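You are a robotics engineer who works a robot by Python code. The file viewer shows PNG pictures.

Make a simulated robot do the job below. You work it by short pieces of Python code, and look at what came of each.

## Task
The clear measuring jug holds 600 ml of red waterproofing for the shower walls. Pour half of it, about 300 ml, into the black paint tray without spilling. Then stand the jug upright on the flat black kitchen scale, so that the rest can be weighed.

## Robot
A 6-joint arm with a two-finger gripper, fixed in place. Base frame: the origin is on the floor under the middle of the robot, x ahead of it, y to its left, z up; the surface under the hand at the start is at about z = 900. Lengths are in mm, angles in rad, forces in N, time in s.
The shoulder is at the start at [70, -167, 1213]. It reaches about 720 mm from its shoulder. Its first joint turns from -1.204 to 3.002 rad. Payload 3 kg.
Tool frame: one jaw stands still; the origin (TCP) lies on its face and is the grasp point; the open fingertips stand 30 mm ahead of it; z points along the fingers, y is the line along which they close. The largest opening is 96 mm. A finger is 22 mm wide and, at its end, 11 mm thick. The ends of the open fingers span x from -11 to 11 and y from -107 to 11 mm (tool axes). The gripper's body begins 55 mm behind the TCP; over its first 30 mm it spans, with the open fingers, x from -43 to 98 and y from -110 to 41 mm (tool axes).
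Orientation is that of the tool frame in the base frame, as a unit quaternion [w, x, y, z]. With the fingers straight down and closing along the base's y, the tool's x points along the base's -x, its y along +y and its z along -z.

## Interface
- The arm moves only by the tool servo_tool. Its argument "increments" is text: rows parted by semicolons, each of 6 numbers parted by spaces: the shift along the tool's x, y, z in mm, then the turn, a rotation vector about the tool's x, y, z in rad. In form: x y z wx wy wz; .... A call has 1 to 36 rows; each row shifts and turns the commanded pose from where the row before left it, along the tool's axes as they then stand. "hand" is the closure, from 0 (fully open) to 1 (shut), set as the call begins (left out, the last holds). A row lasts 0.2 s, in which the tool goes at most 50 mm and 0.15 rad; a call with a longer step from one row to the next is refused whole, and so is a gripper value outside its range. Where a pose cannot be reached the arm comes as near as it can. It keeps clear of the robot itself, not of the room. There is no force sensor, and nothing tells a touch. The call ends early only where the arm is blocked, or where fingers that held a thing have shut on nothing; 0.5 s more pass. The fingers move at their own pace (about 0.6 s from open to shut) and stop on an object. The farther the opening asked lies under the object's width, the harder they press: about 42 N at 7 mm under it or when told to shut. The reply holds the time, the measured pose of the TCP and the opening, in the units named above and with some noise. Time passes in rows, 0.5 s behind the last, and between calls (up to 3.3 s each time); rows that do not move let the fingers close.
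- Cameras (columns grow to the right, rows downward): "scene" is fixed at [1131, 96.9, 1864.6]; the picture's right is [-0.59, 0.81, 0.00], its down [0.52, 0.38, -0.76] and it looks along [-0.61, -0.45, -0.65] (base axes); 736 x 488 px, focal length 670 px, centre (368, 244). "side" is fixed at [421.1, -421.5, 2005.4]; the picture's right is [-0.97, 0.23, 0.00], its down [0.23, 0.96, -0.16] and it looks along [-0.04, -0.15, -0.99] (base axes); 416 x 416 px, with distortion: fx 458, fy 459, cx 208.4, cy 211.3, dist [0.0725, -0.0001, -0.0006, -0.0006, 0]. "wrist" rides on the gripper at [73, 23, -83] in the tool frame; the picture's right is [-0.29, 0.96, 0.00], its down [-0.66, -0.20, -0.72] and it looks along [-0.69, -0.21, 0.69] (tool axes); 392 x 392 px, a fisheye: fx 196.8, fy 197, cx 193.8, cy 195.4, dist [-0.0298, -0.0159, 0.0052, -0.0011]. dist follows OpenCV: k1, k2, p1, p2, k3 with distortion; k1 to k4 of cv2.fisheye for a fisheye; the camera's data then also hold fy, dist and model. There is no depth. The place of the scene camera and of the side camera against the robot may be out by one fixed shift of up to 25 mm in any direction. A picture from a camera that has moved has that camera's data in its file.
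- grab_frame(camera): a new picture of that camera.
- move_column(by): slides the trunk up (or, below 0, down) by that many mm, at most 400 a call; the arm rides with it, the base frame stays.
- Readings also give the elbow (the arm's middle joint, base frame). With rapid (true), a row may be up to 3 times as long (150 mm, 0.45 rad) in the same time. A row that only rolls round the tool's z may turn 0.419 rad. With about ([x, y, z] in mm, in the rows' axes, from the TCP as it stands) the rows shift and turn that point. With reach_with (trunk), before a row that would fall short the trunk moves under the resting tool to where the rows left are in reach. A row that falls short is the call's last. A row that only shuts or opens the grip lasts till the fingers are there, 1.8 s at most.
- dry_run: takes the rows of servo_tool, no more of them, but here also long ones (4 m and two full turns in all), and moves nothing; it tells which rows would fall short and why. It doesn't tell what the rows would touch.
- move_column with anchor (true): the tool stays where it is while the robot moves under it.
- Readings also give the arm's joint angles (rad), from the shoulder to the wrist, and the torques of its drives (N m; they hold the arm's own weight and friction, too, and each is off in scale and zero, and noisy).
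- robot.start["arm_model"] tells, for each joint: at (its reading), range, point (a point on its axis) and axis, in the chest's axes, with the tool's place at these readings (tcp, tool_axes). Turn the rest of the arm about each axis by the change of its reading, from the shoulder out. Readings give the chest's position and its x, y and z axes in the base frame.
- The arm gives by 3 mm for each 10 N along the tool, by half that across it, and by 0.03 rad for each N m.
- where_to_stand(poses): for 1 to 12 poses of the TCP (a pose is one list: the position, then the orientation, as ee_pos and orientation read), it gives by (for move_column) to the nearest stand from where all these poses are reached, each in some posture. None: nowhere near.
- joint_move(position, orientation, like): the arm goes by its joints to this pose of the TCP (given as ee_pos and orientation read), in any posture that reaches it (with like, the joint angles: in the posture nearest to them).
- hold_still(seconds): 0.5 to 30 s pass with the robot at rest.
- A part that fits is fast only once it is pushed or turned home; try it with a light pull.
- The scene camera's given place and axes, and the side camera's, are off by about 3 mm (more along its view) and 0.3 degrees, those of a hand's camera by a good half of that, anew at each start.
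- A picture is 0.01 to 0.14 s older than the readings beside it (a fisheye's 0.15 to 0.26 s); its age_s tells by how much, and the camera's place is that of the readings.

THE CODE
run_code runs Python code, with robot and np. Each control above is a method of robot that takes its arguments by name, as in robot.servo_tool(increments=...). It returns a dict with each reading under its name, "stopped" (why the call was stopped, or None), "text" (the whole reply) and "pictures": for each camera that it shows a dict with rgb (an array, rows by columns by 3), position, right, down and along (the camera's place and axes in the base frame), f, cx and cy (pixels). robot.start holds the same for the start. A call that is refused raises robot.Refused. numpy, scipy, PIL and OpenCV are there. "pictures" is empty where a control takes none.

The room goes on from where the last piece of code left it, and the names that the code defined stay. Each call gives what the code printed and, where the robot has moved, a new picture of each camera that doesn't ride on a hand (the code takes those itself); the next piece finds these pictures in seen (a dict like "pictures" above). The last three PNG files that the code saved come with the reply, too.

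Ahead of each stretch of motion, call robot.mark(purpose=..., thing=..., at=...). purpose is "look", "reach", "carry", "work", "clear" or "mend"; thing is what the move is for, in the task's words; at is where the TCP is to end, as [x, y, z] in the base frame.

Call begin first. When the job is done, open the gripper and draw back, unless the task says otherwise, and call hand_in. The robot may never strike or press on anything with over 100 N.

Request:
begin()

```text
The code runs in /workdir/runs/start0.
t: 0.0
ee_pos: [272.7, -239.4, 1219.3]
orientation: [0.0, -0.001, 1.0, 0.0]
grip_width: 96.1
joint angles: [0.323, 2.332, 0.0, 2.04, -0.759, 1.557, -2.808]
joint torques: [3.68, 6.5, -0.04, -3.93, 0.7, 0.06, -0.01]
elbow: [37.2, -355.8, 1393.2]
trunk travel left (down, up): [-790.0, 150.0]
chest position: [-1.1, -2.4, 1212.2]
chest axes: [[1.0, 0.0, 0.0001], [0.0, 1.0, 0.0022], [-0.0001, -0.0022, 1.0]]
at 0 s; pictures: scene, side
```

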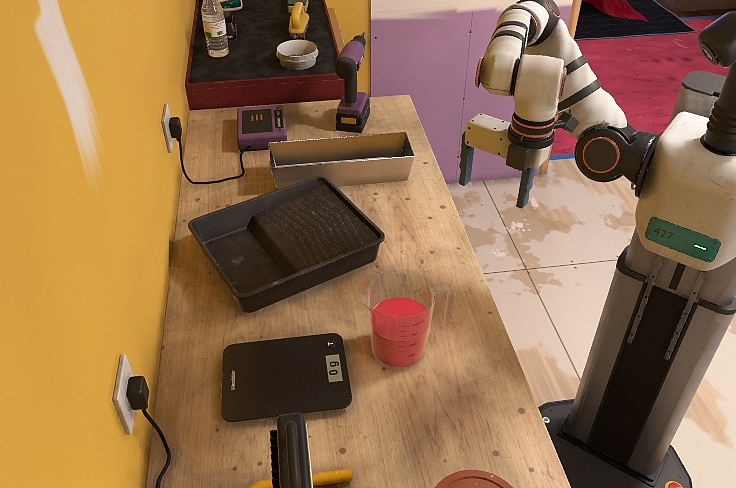

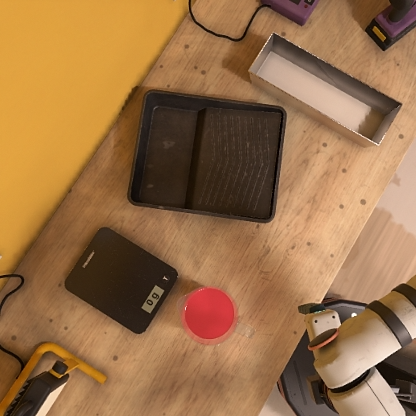

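```python
import numpy as np, cv2
from PIL import Image
st=robot.start
print({k:v for k,v in st.items() if k not in('pictures','text')})
for k,p in st['pictures'].items():
    print(k,{a:b for a,b in p.items() if a!='rgb'})
def crop(p,box,s,name):
    im=Image.fromarray(p['rgb'] if isinstance(p,dict) else p).crop(box)
    im=im.resize((im.width*s,im.height*s),Image.BICUBIC); im.save(name)
crop(st['pictures']['scene'],(340,250,480,390),7,'a.png')
crop(st['pictures']['side'],(160,265,280,365),8,'b.png')
w=robot.grab_frame(camera='wrist')
print(w['text'])
crop(w['pictures']['wrist'],(0,0,392,392),2,'c.png')
```

```text
{'stopped': None, 't': 0.0, 'ee_pos': [272.7, -239.4, 1219.3], 'orientation': [0.0, -0.001, 1.0, 0.0], 'grip_width': 96.1, 'joint angles': [0.323, 2.332, 0.0, 2.04, -0.759, 1.557, -2.808], 'joint torques': [3.68, 6.5, -0.04, -3.93, 0.7, 0.06, -0.01], 'elbow': [37.2, -355.8, 1393.2], 'trunk travel left (down, up)': [-790.0, 150.0], 'chest position': [-1.1, -2.4, 1212.2], 'chest axes': [[1.0, 0.0, 0.0001], [0.0, 1.0, 0.0022], [-0.0001, -0.0022, 1.0]], 'arm_model': {'at': [0.32254, 2.33159, 0.0, 2.04099, -0.75887, 1.55718, -2.80841], 'range': [[-1.15192, 2.96706], [-0.40143, 2.56563], [0.0, 0.0], [0.03491, 2.51327], [-2.86234, 2.86234], [-2.00713, 2.00713], [-3.00197, 3.00197]], 'point': [[70.2, -100.0, 0.2], [70.2, -164.3, 0.3], [53.0, -221.2, 52.0], [39.0, -354.0, 181.2], [124.5, -344.3, 200.0], [273.7, -232.2, 197.2], [273.7, -232.4, 142.2]], 'axis': [[0.0, -1.0, 0.0022], [-0.9485, -0.0007, -0.3168], [0.0, 0.0, 0.0], [-0.2295, 0.691, 0.6855], [0.9445, 0.3282, -0.0146], [-0.3283, 0.9446, -0.0034], [0.0001, -0.0036, -1.0]], 'slides': [False, False, False, False, False, False, False], 'tcp': [273.7, -232.9, 7.2], 'tool_axes': [[-1.0, -0.0012, -0.0001], [-0.0012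, 1.0, -0.0036], [0.0001, -0.0036, -1.0]]}}
scene {'position': array([1131. ,   96.9, 1864.6]), 'right': array([-0.5923,  0.8057,  0.    ]), 'down': array([ 0.521 ,  0.383 , -0.7628]), 'along': array([-0.6146, -0.4518, -0.6466]), 'f': 670.4, 'cx': 368.0, 'cy': 244.0, 'age_s': 0.047}
wrist {'position': array([ 199. , -216.2, 1302.4]), 'right': array([ 2.922e-01,  9.563e-01, -2.000e-04]), 'down': array([ 0.6609, -0.2019,  0.7228]), 'along': array([ 0.6912, -0.2113, -0.691 ]), 'f': 196.8, 'cx': 193.8, 'cy': 195.4, 'fy': 197.0, 'dist': array([-0.0298, -0.0159,  0.0052, -0.0011]), 'model': 'fisheye', 'age_s': 0.213}
side {'position': array([ 421.1, -421.5, 2005.4]), 'right': array([-0.9724,  0.2332,  0.    ]), 'down': array([ 0.2304,  0.9606, -0.1555]), 'along': array([-0.0363, -0.1512, -0.9878]), 'f': 458.0, 'cx': 208.4, 'cy': 211.3, 'fy': 459.0, 'dist': array([ 0.0725, -0.0001, -0.0006, -0.0006,  0.    ]), 'model': 'radial', 'age_s': 0.038}
taken
at 0 s; pictures: a.png, b.png, c.png
```

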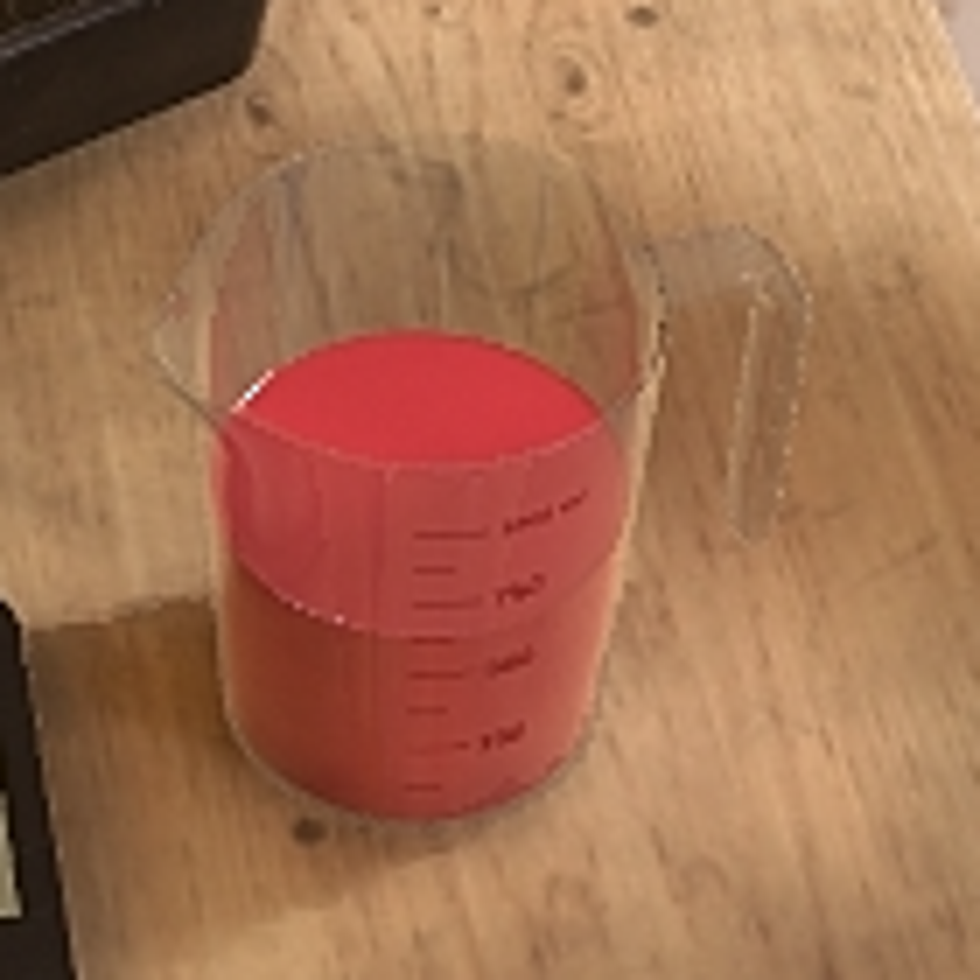

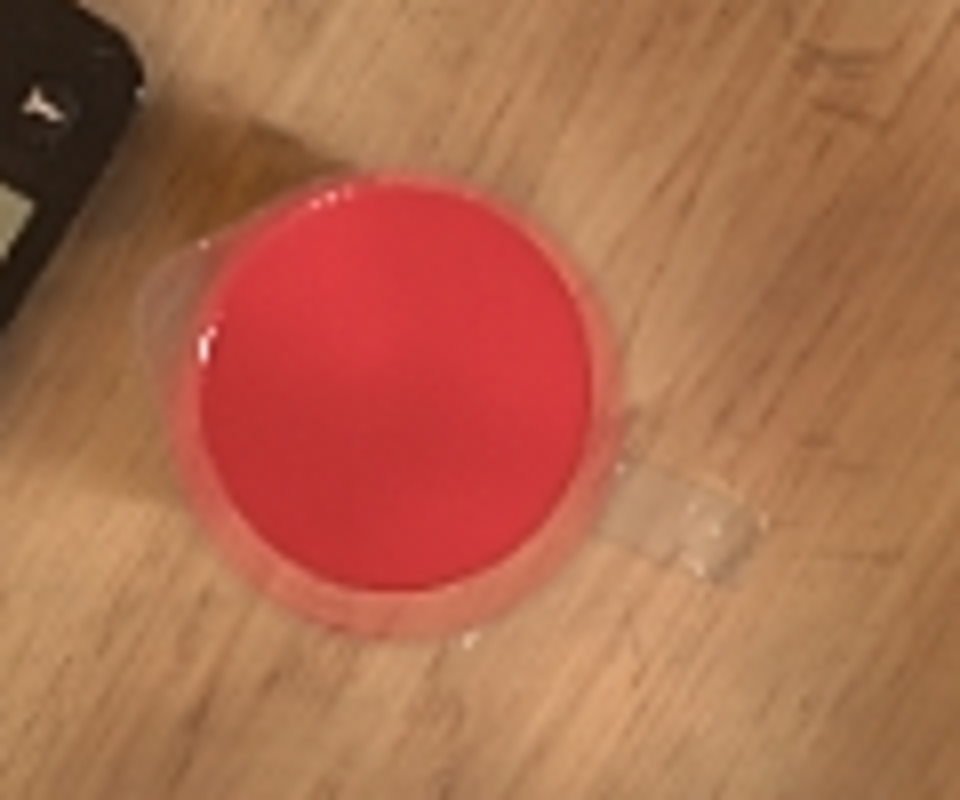

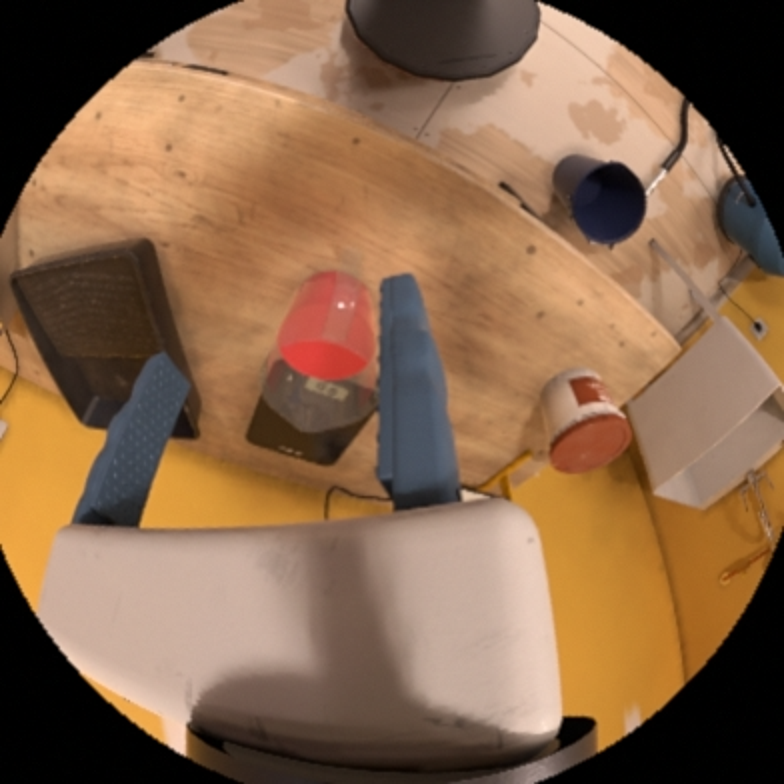

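```python
from scipy.spatial.transform import Rotation as Rot
from scipy.optimize import least_squares
np.set_printoptions(precision=3,suppress=True)
def grab(cam,n=6):
    fr=[robot.grab_frame(camera=cam)['pictures'][cam] for _ in range(n)]
    p=dict(fr[-1]); p['rgbf']=np.mean([f['rgb'].astype(float) for f in fr],0); p['rgb']=p['rgbf'].round().astype(np.uint8)
    for k in('position','right','down','along'): p[k]=np.mean([f[k] for f in fr],0)
    return p
def K(p): return np.array([[p['f'],0,p['cx']],[0,p.get('fy',p['f']),p['cy']],[0,0,1.]])
def Rc(p): return np.array([p['right'],p['down'],p['along']]).T
def ray(p,uv):
    uv=np.array(uv,float).reshape(1,1,2); m=p.get('model')
    if m=='fisheye': n=cv2.fisheye.undistortPoints(uv,K(p),np.array(p['dist'],float)).ravel()
    elif m=='radial': n=cv2.undistortPoints(uv,K(p),np.array(p['dist'],float)).ravel()
    else: n=(uv.ravel()-[p['cx'],p['cy']])/p['f']
    d=Rc(p)@np.array([n[0],n[1],1]); return d/np.linalg.norm(d)
def proj(p,X):
    X=np.atleast_2d(np.array(X,float)); c=(X-p['position'])@Rc(p); m=p.get('model')
    if m=='fisheye':
        r=np.hypot(c[:,0],c[:,1]); th=np.arctan2(r,c[:,2]); k=p['dist']
        td=th*(1+k[0]*th**2+k[1]*th**4+k[2]*th**6+k[3]*th**8)
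        return np.c_[p['f']*td*c[:,0]/r+p['cx'],p['fy']*td*c[:,1]/r+p['cy']]
    d=np.array(p['dist'],float) if m=='radial' else np.zeros(5)
    return cv2.projectPoints(c,np.zeros(3),np.zeros(3),K(p),d)[0].reshape(-1,2)
def onz(p,uv,z):
    d=ray(p,uv); return p['position']+d*(z-p['position'][2])/d[2]
def tri(*obs):
    A=np.zeros((3,3));b=np.zeros(3)
    for p,uv in obs:
        d=ray(p,uv);M=np.eye(3)-np.outer(d,d);A+=M;b+=M@p['position']
    X=np.linalg.solve(A,b)
    return X,[np.round(proj(p,X)[0]-uv,1) for p,uv in obs]
S0=grab('scene',10);D0=grab('side',10);W0=grab('wrist',10)
crop(S0,(170,160,490,440),4,'a.png')
crop(D0,(50,70,330,370),4,'b.png')
crop(W0,(110,100,230,245),8,'c.png')
```

```text
at 0 s; pictures: a.png, b.png, c.png
```

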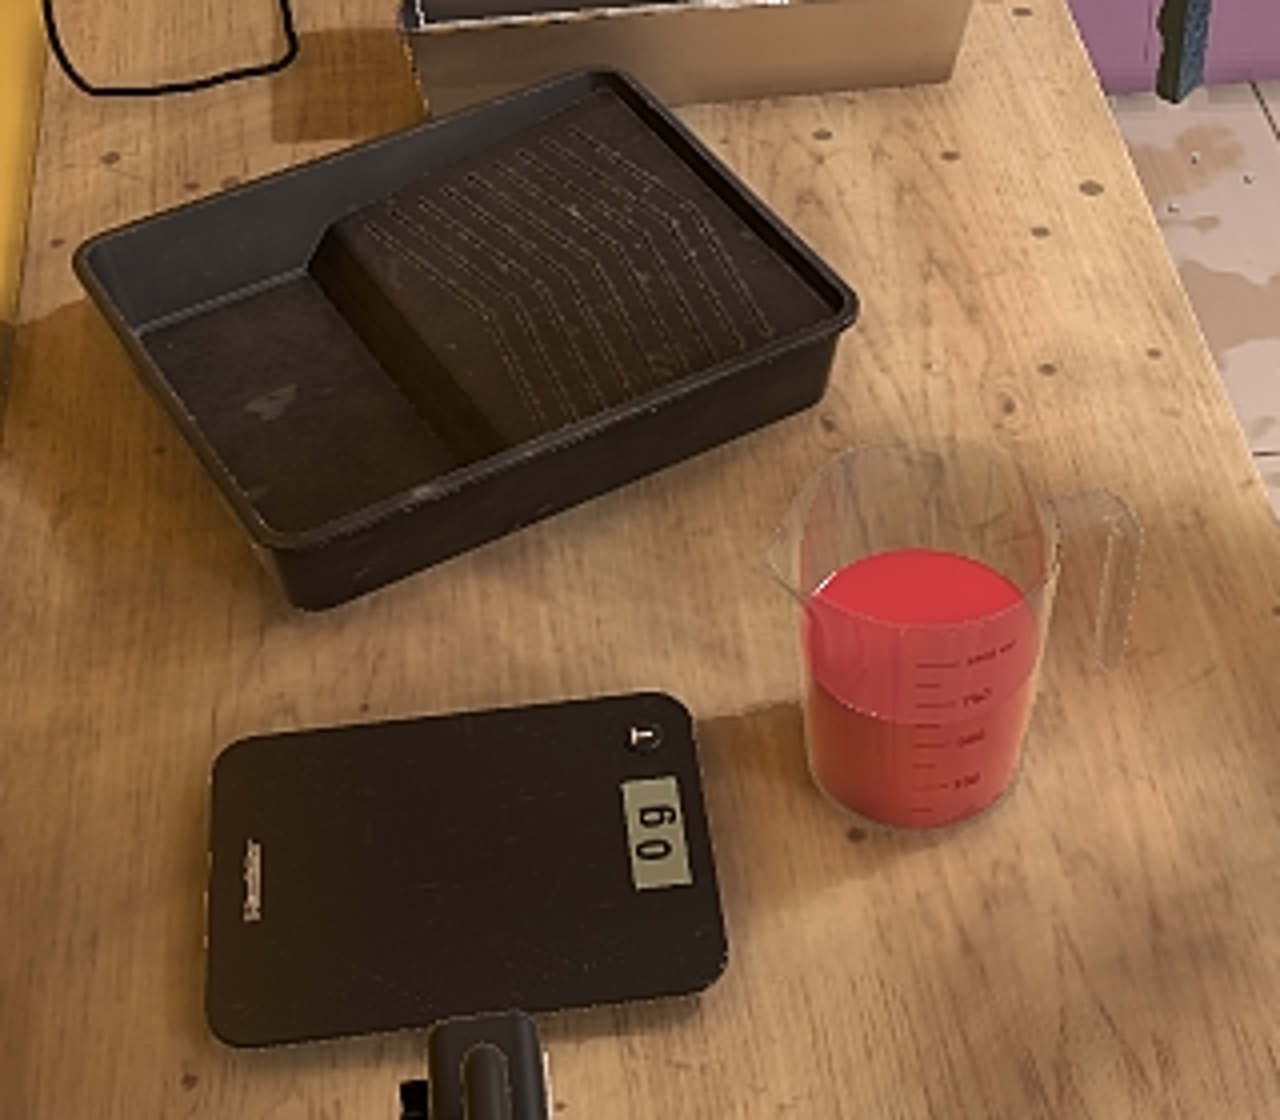

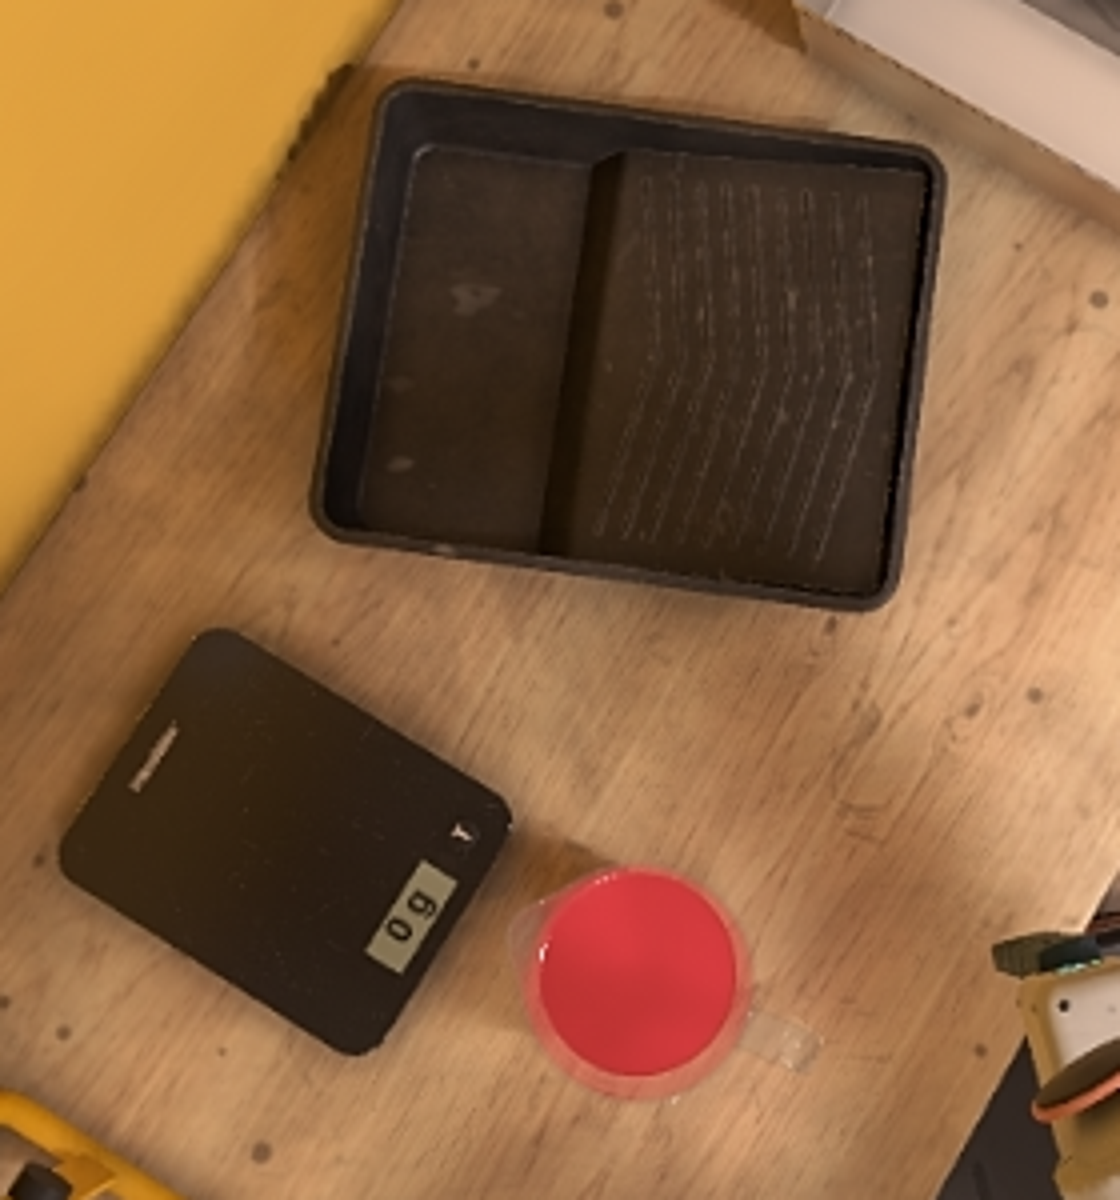

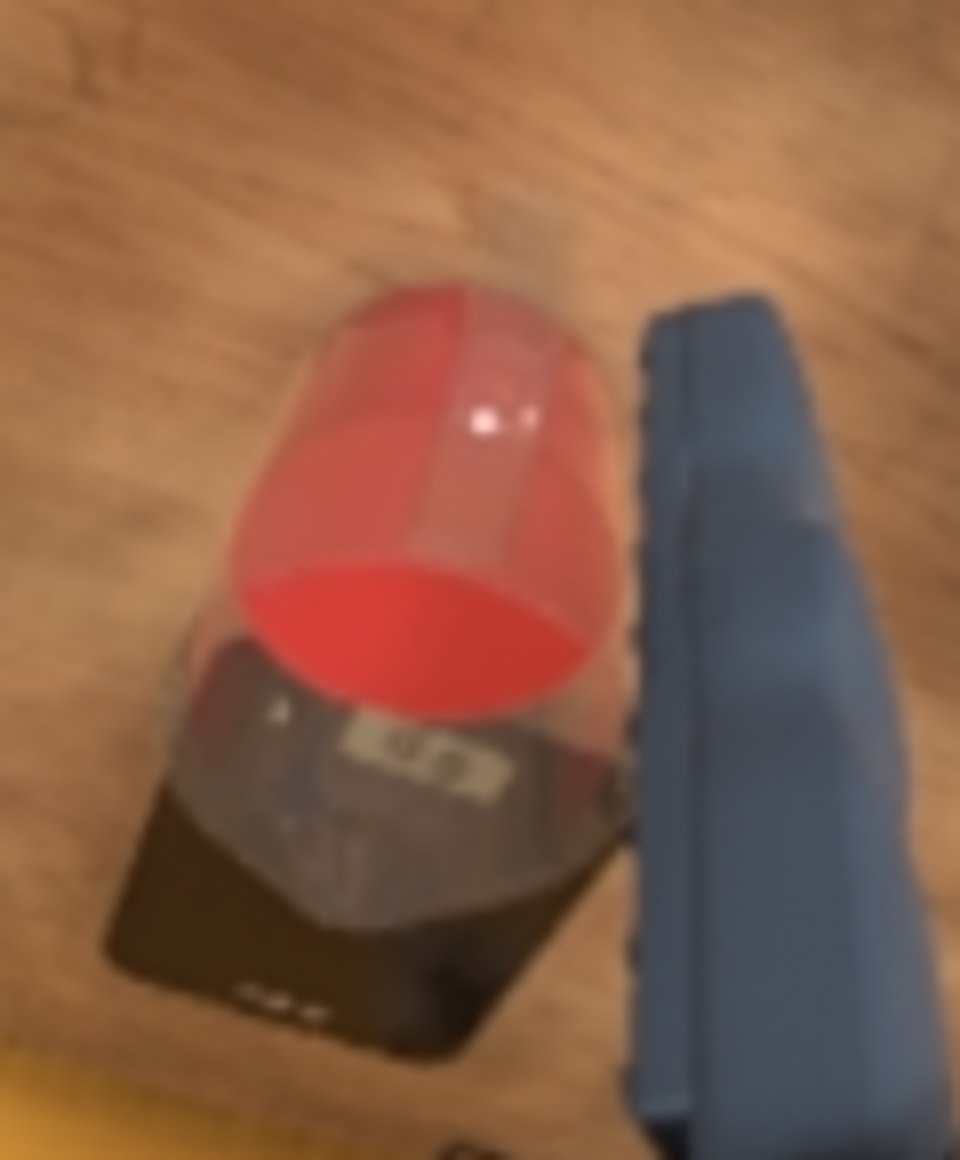

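```python
def un(uv,o,s): return np.array([(uv[0]+.5)/s-.5+o[0],(uv[1]+.5)/s-.5+o[1]])
prs=[((1047,369),(1035,694)),((1009,405),(974,711)),((828,423),(830,625)),((822,134),(1099,299)),((110,158),(613,10)),((57,243),(473,63)),((189,1081),(40,860)),((641,736),(461,832)),((253,880),(153,757)),((270,402),(474,297))]
for a,b in prs:
    X,e=tri((S0,un(a,(170,160),4)),(D0,un(b,(50,70),4)));print(X,e,proj(W0,X))
def R_of(r): q=r['orientation']; return Rot.from_quat([q[1],q[2],q[3],q[0]]).as_matrix()
def draw(p,box,s,name,pts=(),lines=(),gain=None):
    rgb=p['rgbf'] if 'rgbf' in p else p['rgb'].astype(float)
    c=rgb[box[1]:box[3],box[0]:box[2]]
    if gain: c=(c-c.mean((0,1)))*gain+c.mean((0,1))
    im=np.clip(cv2.resize(c,None,fx=s,fy=s,interpolation=cv2.INTER_CUBIC),0,255).astype(np.uint8).copy()
    f=lambda X:((proj(p,X)-box[:2]+.5)*s-.5)
    for X in pts:
        u=f(X)[0]; cv2.drawMarker(im,(int(round(u[0])),int(round(u[1]))),(0,255,0),cv2.MARKER_CROSS,10,1)
    for L in lines:
        cv2.polylines(im,[f(L).round().astype(np.int32)],False,(0,255,255),1,cv2.LINE_AA)
    Image.fromarray(im).save(name)
def tips(r):
    R=R_of(r);P=np.array(r['ee_pos']);w=r['grip_width']
    a=np.array([[-11,0,30],[11,0,30],[11,11,30],[-11,11,30],[-11,0,30.]])
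    return [P+a@R.T,P+(a+[0,-w-11,0])@R.T]
draw(S0,(440,100,580,220),8,'a.png',lines=tips(st))
draw(D0,(280,280,380,380),10,'b.png',lines=tips(st))
draw(W0,(0,0,392,300),4,'c.png',lines=tips(st))
```

```text
[ 160.75  -453.208  902.645] [array([-3.3,  0.2]), array([2.4, 2. ])] [[82.924 71.05 ]]
[ 199.714 -452.216  904.933] [array([-3.1,  0.1]), array([2.2, 1.8])] [[89.573 84.702]]
[ 270.463 -521.796  906.688] [array([-3.4, -0.1]), array([2.3, 2. ])] [[ 81.055 121.726]]
[  58.073 -679.608  904.393] [array([-3.1, -0.1]), array([2.4, 1.9])] [[15.218 89.36 ]]
[ 330.264 -955.068  922.212] [array([12.2,  1.8]), array([-8.9, -7.2])] [[ 19.189 185.232]]
[ 413.927 -927.908  926.504] [array([6.1, 1.2]), array([-4.3, -3.7])] [[ 33.83 199.04]]
[ 757.465 -497.652  905.299] [array([-3.4, -0.4]), array([1.9, 1.5])] [[165.45  232.623]]
[ 512.425 -453.299  925.595] [array([-3.6, -0.2]), array([2.2, 1.9])] [[144.544 189.07 ]]
[ 677.065 -538.162  925.687] [array([-3.6, -0.5]), array([2.2, 1.7])] [[145.172 226.863]]
[ 434.695 -771.063  909.345] [array([-2.9, -0.5]), array([2. , 1.7])] [[ 59.134 190.64 ]]
at 0 s; pictures: a.png, b.png, c.png
```

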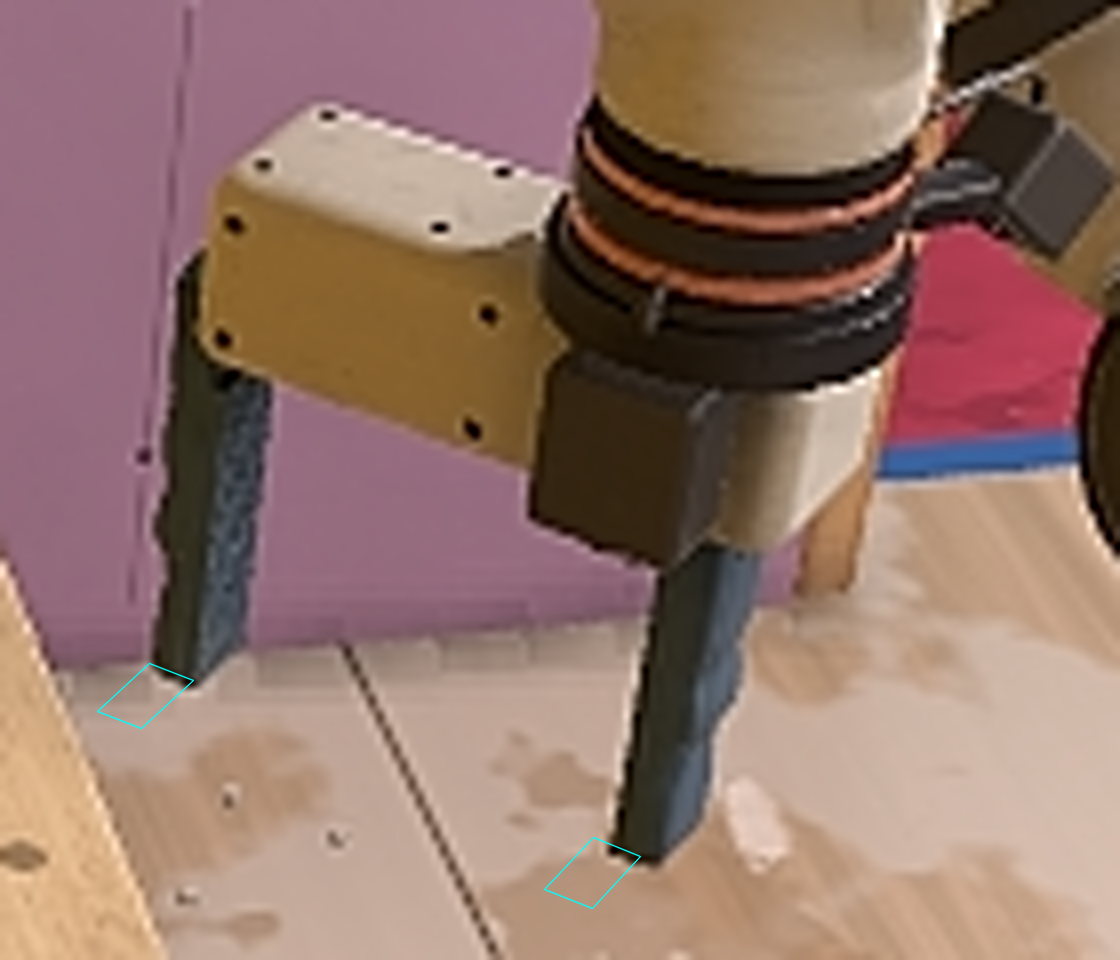

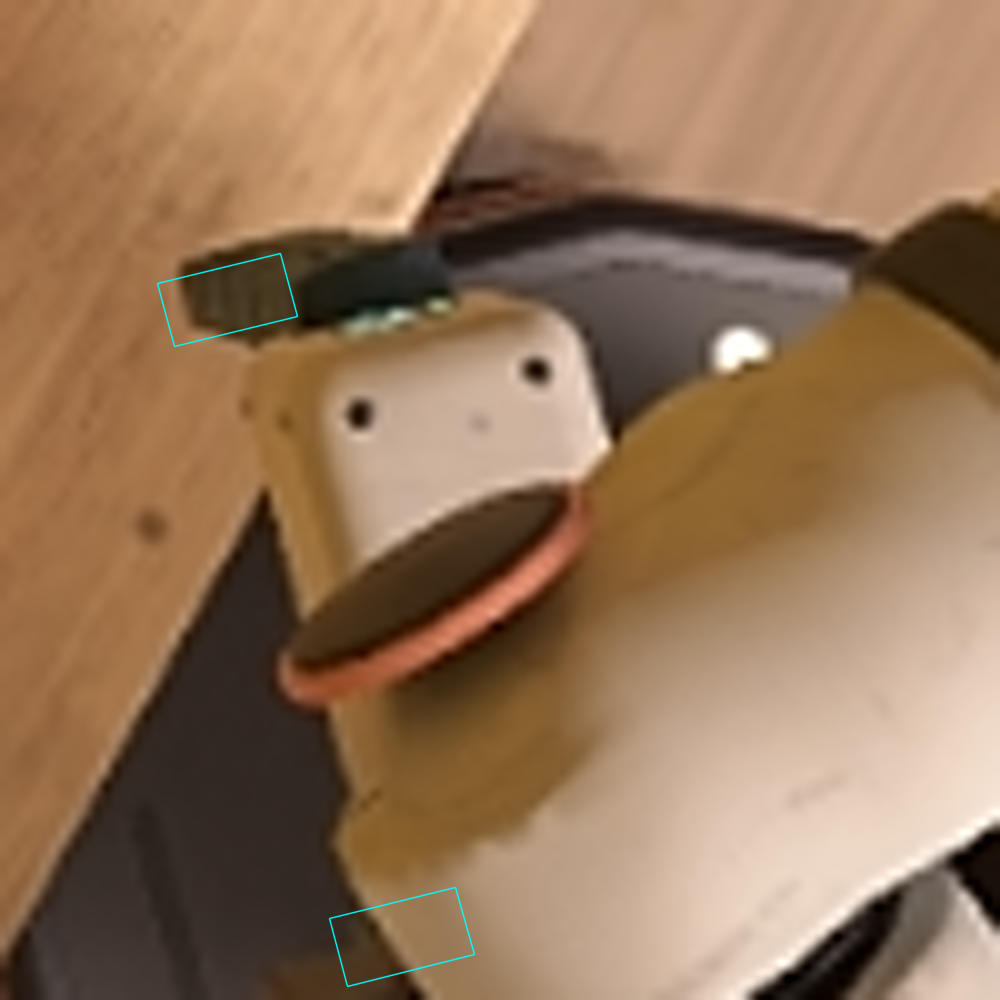

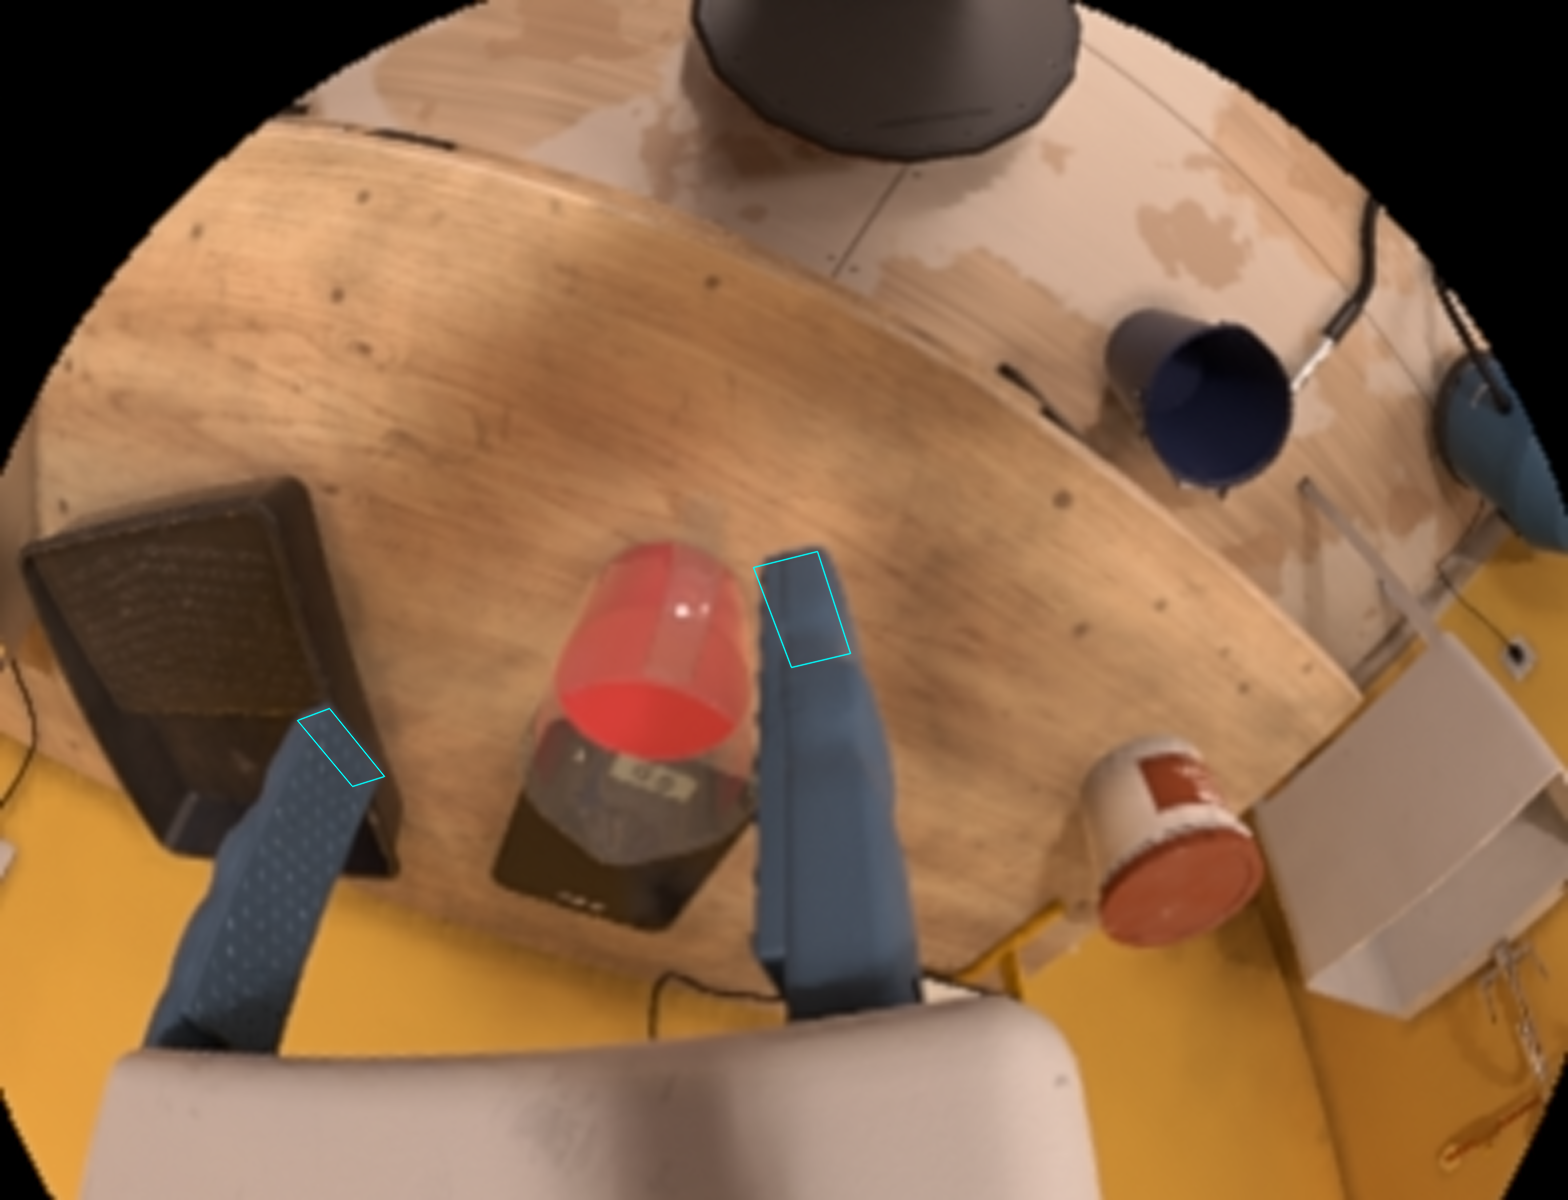

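```python
from scipy.ndimage import gaussian_filter
def knot(p,uv,r=2.0):
    g=p['rgbf'].mean(2); d=gaussian_filter(g,3)-gaussian_filter(g,0.9)
    x,y=int(round(uv[0])),int(round(uv[1]))
    c=cv2.resize(d[y-3:y+4,x-3:x+4],None,fx=10,fy=10,interpolation=cv2.INTER_CUBIC)
    c=np.clip(c-c.max()*0.6,0,None); yy,xx=np.mgrid[:70,:70]
    return un(((c*xx).sum()/c.sum(),(c*yy).sum()/c.sum()),(x-3,y-3),10)
s_=lambda *a:un(a,(170,160),4); d_=lambda *a:un(a,(50,70),4); w_=lambda *a:un(a,(0,0),4)
cams0={'s':S0,'d':D0,'w':W0}
T=[dict(s=s_(1047,369),d=d_(1035,694),w=w_(337,294)),dict(s=s_(1009,405),d=d_(974,711),w=w_(363,347)),
dict(s=s_(828,423),d=d_(830,625)),dict(s=s_(822,134),d=d_(1099,299),w=w_(68,366)),dict(s=s_(189,1081),d=d_(40,860)),
dict(s=s_(1154,354),w=w_(363,196)),dict(s=s_(1040,232),w=w_(196,231)),dict(s=s_(1276,610),d=d_(980,1051),w=w_(712,282))]
for u in [w_(1062,498),w_(1160,605),w_(1080,629)]:
    X=onz(W0,u,900);print(X,proj(S0,X))
for u in [d_(261,1153),d_(63,1032),d_(613,10),d_(473,63),d_(222,1051)]:
    X=onz(D0,u,903);print(X,proj(S0,X),proj(W0,X))
draw(S0,(140,160,580,488),3,'a.png')
```

```text
[ 421.829 -111.896  900.   ] [[514.301 410.365]]
[513.405 -49.381 900.   ] [[523.437 468.436]]
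[ 520.389 -107.774  900.   ] [[488.854 452.392]]
[ 668.871 -309.397  903.   ] [[334.993 451.471]] [[209.048 208.264]]
[ 766.342 -402.615  903.   ] [[251.339 464.349]] [[190.386 229.519]]
[ 310.895 -940.707  903.   ] [[220.747 205.67 ]] [[ 20.019 177.359]]
[ 405.184 -926.995  903.   ] [[194.952 227.883]] [[ 35.16  193.116]]
[ 679.764 -370.064  903.   ] [[302.193 436.994]] [[191.785 213.822]]
at 0 s; pictures: a.png
```

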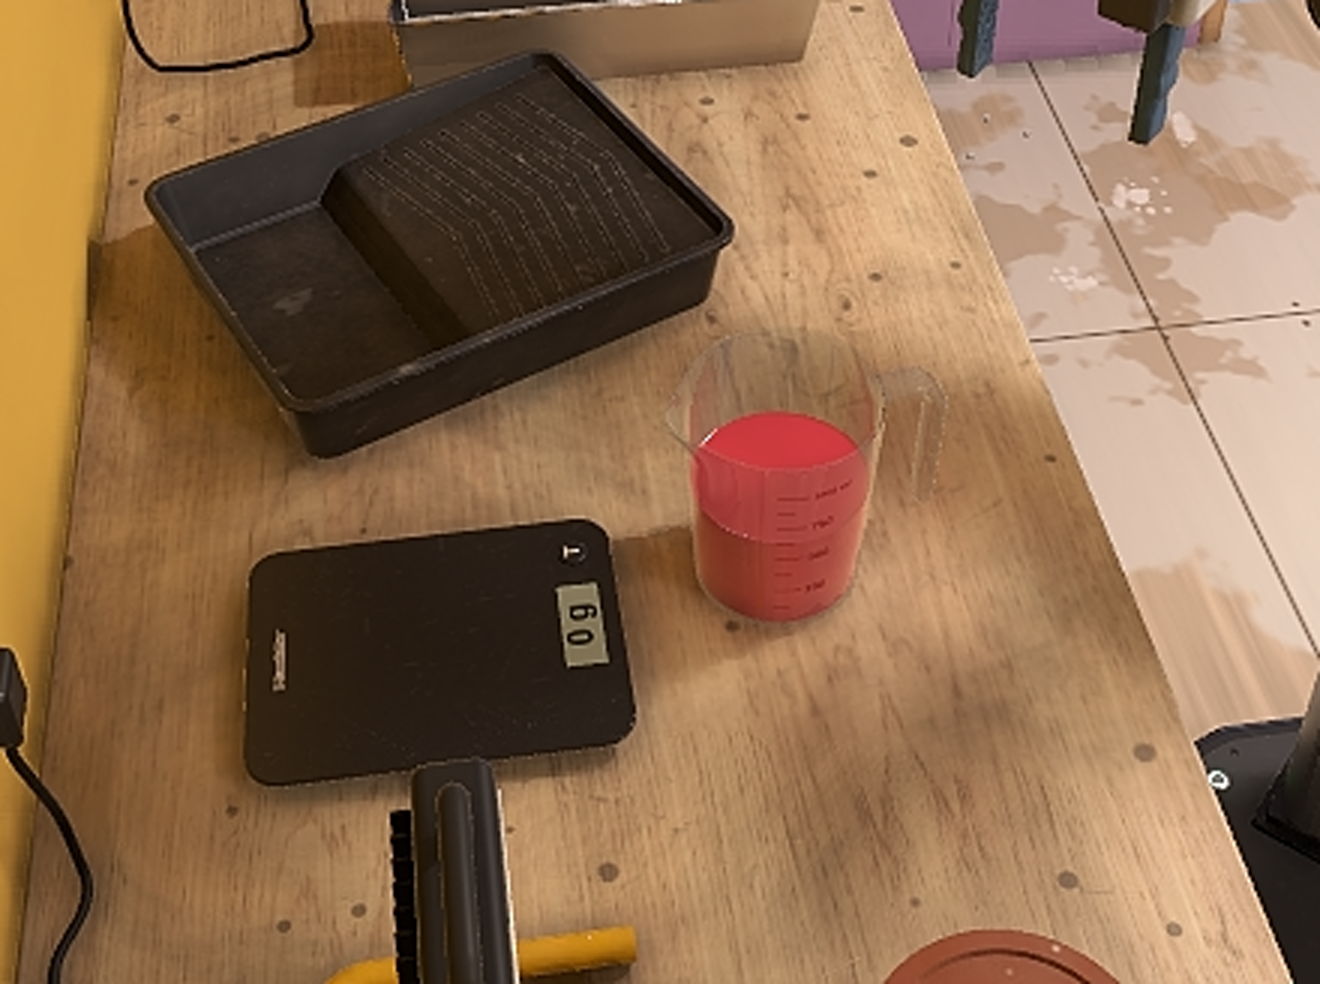

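```python
s3=lambda *a:un(a,(140,160),3)
T2=T+[dict(s=s3(1144,752),w=w_(1062,498)),dict(s=s3(1174,929),w=w_(1160,605)),dict(s=s3(1068,880),w=w_(1080,629)),
dict(s=s3(608,872),d=d_(261,1153)),dict(s=s3(358,910),d=d_(63,1032)),dict(s=s3(284,926),d=d_(4,1003))]
T2=[{k:knot(cams0[k],u) for k,u in t.items()} for t in T2]
Fp=[dict(s=s_(641,736),d=d_(461,832),w=un((279,712),(110,100),8)),dict(s=s_(253,880),d=d_(153,757),w=w_(581,902)),dict(s=s_(270,402),d=d_(474,297))]
P0=np.array(st['ee_pos']);R0=R_of(st)
s8=lambda *a:un(a,(440,100),8); d10=lambda *a:un(a,(280,280),10)
Kn=[('s',P0+R0@[-11,10,30],s8(655,864)),('s',P0+R0@[-11,0,30],s8(612,852)),('s',P0+R0@[-11,-96,30],s8(195,686)),('s',P0+R0@[-11,-106,30],s8(155,672)),('d',P0+R0@[-11,-107,30],d10(180,268)),('d',P0+R0@[-11,-96,30],d10(195,327))]
Fp+=[dict(s=s8(263,164),d=d10(359,413)),dict(s=s8(328,115),d=d10(536,370))]
def adj(p,v):
    q=dict(p); R=Rot.from_rotvec(v[3:6]).as_matrix()
    q['position']=p['position']+v[:3]
    for k in('right','down','along'): q[k]=R@p[k]
    return q
def fit(common):
    x0=[np.zeros(18+6),[900.]]
    for t in T2: k=list(t)[0]; x0.append(onz(cams0[k],t[k],900)[:2])
    for t in Fp: x0.append(tri(*[(cams0[k],u) for k,u in t.items()])[0])
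    x0=np.concatenate(x0)
    def cs(x):
        a=x[0:6].copy();b=x[6:12].copy();a[:3]+=x[18:21];b[:3]+=x[18:21] if common else x[21:24]
        return a,b,x[12:18]
    def res(x):
        a,b,c=cs(x);C={'s':adj(S0,a),'d':adj(D0,b),'w':adj(W0,c)}
        r=[x[0:3]/3,x[3:6]/.004,x[6:9]/3,x[9:12]/.004,x[12:15]/1.7,x[15:18]/.003,x[18:24]/15,[(x[24]-900)/5]]
        i=25
        for t in T2:
            X=[x[i],x[i+1],x[24]];i+=2
            for k,u in t.items(): r.append((proj(C[k],X)[0]-u)/.35)
        for t in Fp:
            X=x[i:i+3];i+=3
            for k,u in t.items(): r.append((proj(C[k],X)[0]-u)/.45)
        for k,X,u in Kn: r.append((proj(C[k],X)[0]-u)/.7)
        return np.concatenate(r)
    o=least_squares(res,x0,x_scale='jac');print(o.cost,len(o.fun)-len(x0),o.x[:25]);print(o.fun[25:].round(1));print(o.x[-15:].reshape(-1,3))
    return cs(o.x),o.x[24]
fit(False)
(cS,cD,cW),zt=fit(True)
S=adj(S0,cS);D=adj(D0,cD);W=adj(W0,cW)
```

```text
43.991755632542876 57 [  0.199  -0.242  -0.437  -0.003  -0.001   0.001   0.246   0.128  -0.371
  -0.001   0.005  -0.004   0.76   -1.371  -1.092   0.004  -0.005   0.001
   4.965  -6.056 -10.922   6.149   3.198  -9.283 897.701]
[-0.2  0.3 -1.1  0.5 -1.  -1.3 -0.4  0.2 -0.9  0.4 -0.7 -1.3  0.2  0.2
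 -0.1 -0.3  1.4 -2.3  2.1 -0.7  4.9  4.5 -0.   0.1  0.1 -0.  -0.7  0.7
 -0.2 -0.9 -0.6  0.9 -0.6 -1.  -0.4  0.  -0.3 -0.1  0.3 -0.6  0.1 -0.3
  0.1  0.4  0.5 -0.3 -0.3  0.9  0.5 -0.  -0.7  0.6 -0.1  0.1  0.2  0.1
 -0.2  0.   0.2  0.1 -0.1  0.1  0.2 -0.  -0.4 -0.2 -0.1  0.6 -0.3 -0.4
 -0.2  0.1  0.4  0.2 -0.2  0.3  0.5  0.1 -0.5 -0.4  0.1 -0.  -0.  -0.
  0.2 -0.  -0.1 -0.1 -0.8  0.4 -1.  -0.6  0.7  0.6  0.6  0.3 -0.2 -0.5
  0.2  0.2]
[[ 517.647 -456.051  918.773]
 [ 681.37  -541.402  916.883]
 [ 438.862 -774.726  899.825]
 [ 287.689 -332.1   1319.215]
 [ 261.302 -331.982 1318.212]]
45.34286285048052 57 [  0.575  -3.038  -1.177  -0.003  -0.001   0.003  -0.301   2.998   0.86
   0.      0.004  -0.003   0.693  -1.116  -0.749   0.004  -0.005   0.002
   6.836  -1.01   -7.941   0.     -0.      0.    896.917]
[-0.1  0.3 -1.1  0.5 -1.  -1.3 -0.3  0.2 -1.   0.4 -0.7 -1.3  0.3  0.2
 -0.2 -0.3  1.5 -2.2  2.1 -0.8  4.9  4.5 -0.   0.   0.1 -0.  -0.7  0.7
 -0.2 -0.9 -0.6  0.9 -0.6 -0.9 -0.4  0.  -0.3 -0.1  0.3 -0.7  0.1 -0.3
  0.2  0.4  0.4 -0.3 -0.3  0.9  0.5 -0.1 -0.6  0.6 -0.1  0.1  0.2  0.
 -0.2  0.   0.3  0.1 -0.1  0.1  0.2 -0.  -0.3 -0.2 -0.1  0.6 -0.3 -0.4
 -0.2  0.1  0.4  0.2 -0.3  0.3  0.6  0.1 -0.5 -0.4 -0.1  0.   0.1  0.1
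  0.1 -0.  -0.  -0.  -1.   0.3 -1.2 -0.7  0.8  0.6  0.7  0.2 -0.1 -0.3
  0.3  0.4]
[[ 518.693 -456.147  917.985]
 [ 683.006 -541.612  916.053]
 [ 440.019 -775.811  898.974]
 [ 287.567 -332.376 1319.431]
 [ 261.092 -332.285 1318.424]]
at 0 s; pictures: none, as the robot has not moved
```

```python
T2[3].pop('w')
(cS,cD,cW),zt=fit(True)
S=adj(S0,cS);D=adj(D0,cD);W=adj(W0,cW)
draw(S,(355,262,465,375),10,'a.png',gain=1.8)
draw(D,(170,278,265,352),12,'b.png',gain=1.8)
draw(W,(120,115,200,225),10,'c.png',gain=1.8)
```

```text
7.450395824658437 55 [  0.226  -2.86   -0.241  -0.002  -0.      0.005  -0.071   2.788  -0.209
   0.002   0.002  -0.      1.271   0.586  -0.024   0.002  -0.002  -0.
   3.888  -1.783 -11.249   0.      0.     -0.    897.461]
[-0.   0.  -0.1  0.1 -0.2 -0.1 -0.2 -0.  -0.   0.   0.1 -0.3  0.2  0.3
 -0.  -0.4  0.  -0.3 -0.1  0.2  0.1 -0.  -0.1 -0.  -0.   0.1 -0.1 -0.1
 -0.  -0.   0.  -0.  -0.2  0.2  0.3  0.1 -0.1 -0.   0.  -0.1  0.   0.1
  0.2 -0.2 -0.1  0.5  0.3 -0.  -0.4  0.3 -0.1  0.1  0.2 -0.  -0.1  0.
  0.2  0.1 -0.   0.1  0.1 -0.1 -0.4 -0.4 -0.   0.3  0.4 -0.5 -0.3 -0.1
  0.4 -0.2  0.8  0.1  0.7  0.1 -0.6 -0.5 -0.1  0.   0.   0.   0.  -0.
 -0.  -0.  -0.8  0.4 -1.1 -0.6  0.8  0.3  0.7 -0.  -0.3 -0.   0.1  0.8]
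[[ 517.887 -455.09   918.218]
 [ 681.844 -539.926  916.113]
 [ 440.613 -773.019  899.508]
 [ 286.804 -332.898 1318.191]
 [ 260.466 -332.862 1317.227]]
at 0 s; pictures: a.png, b.png, c.png
```

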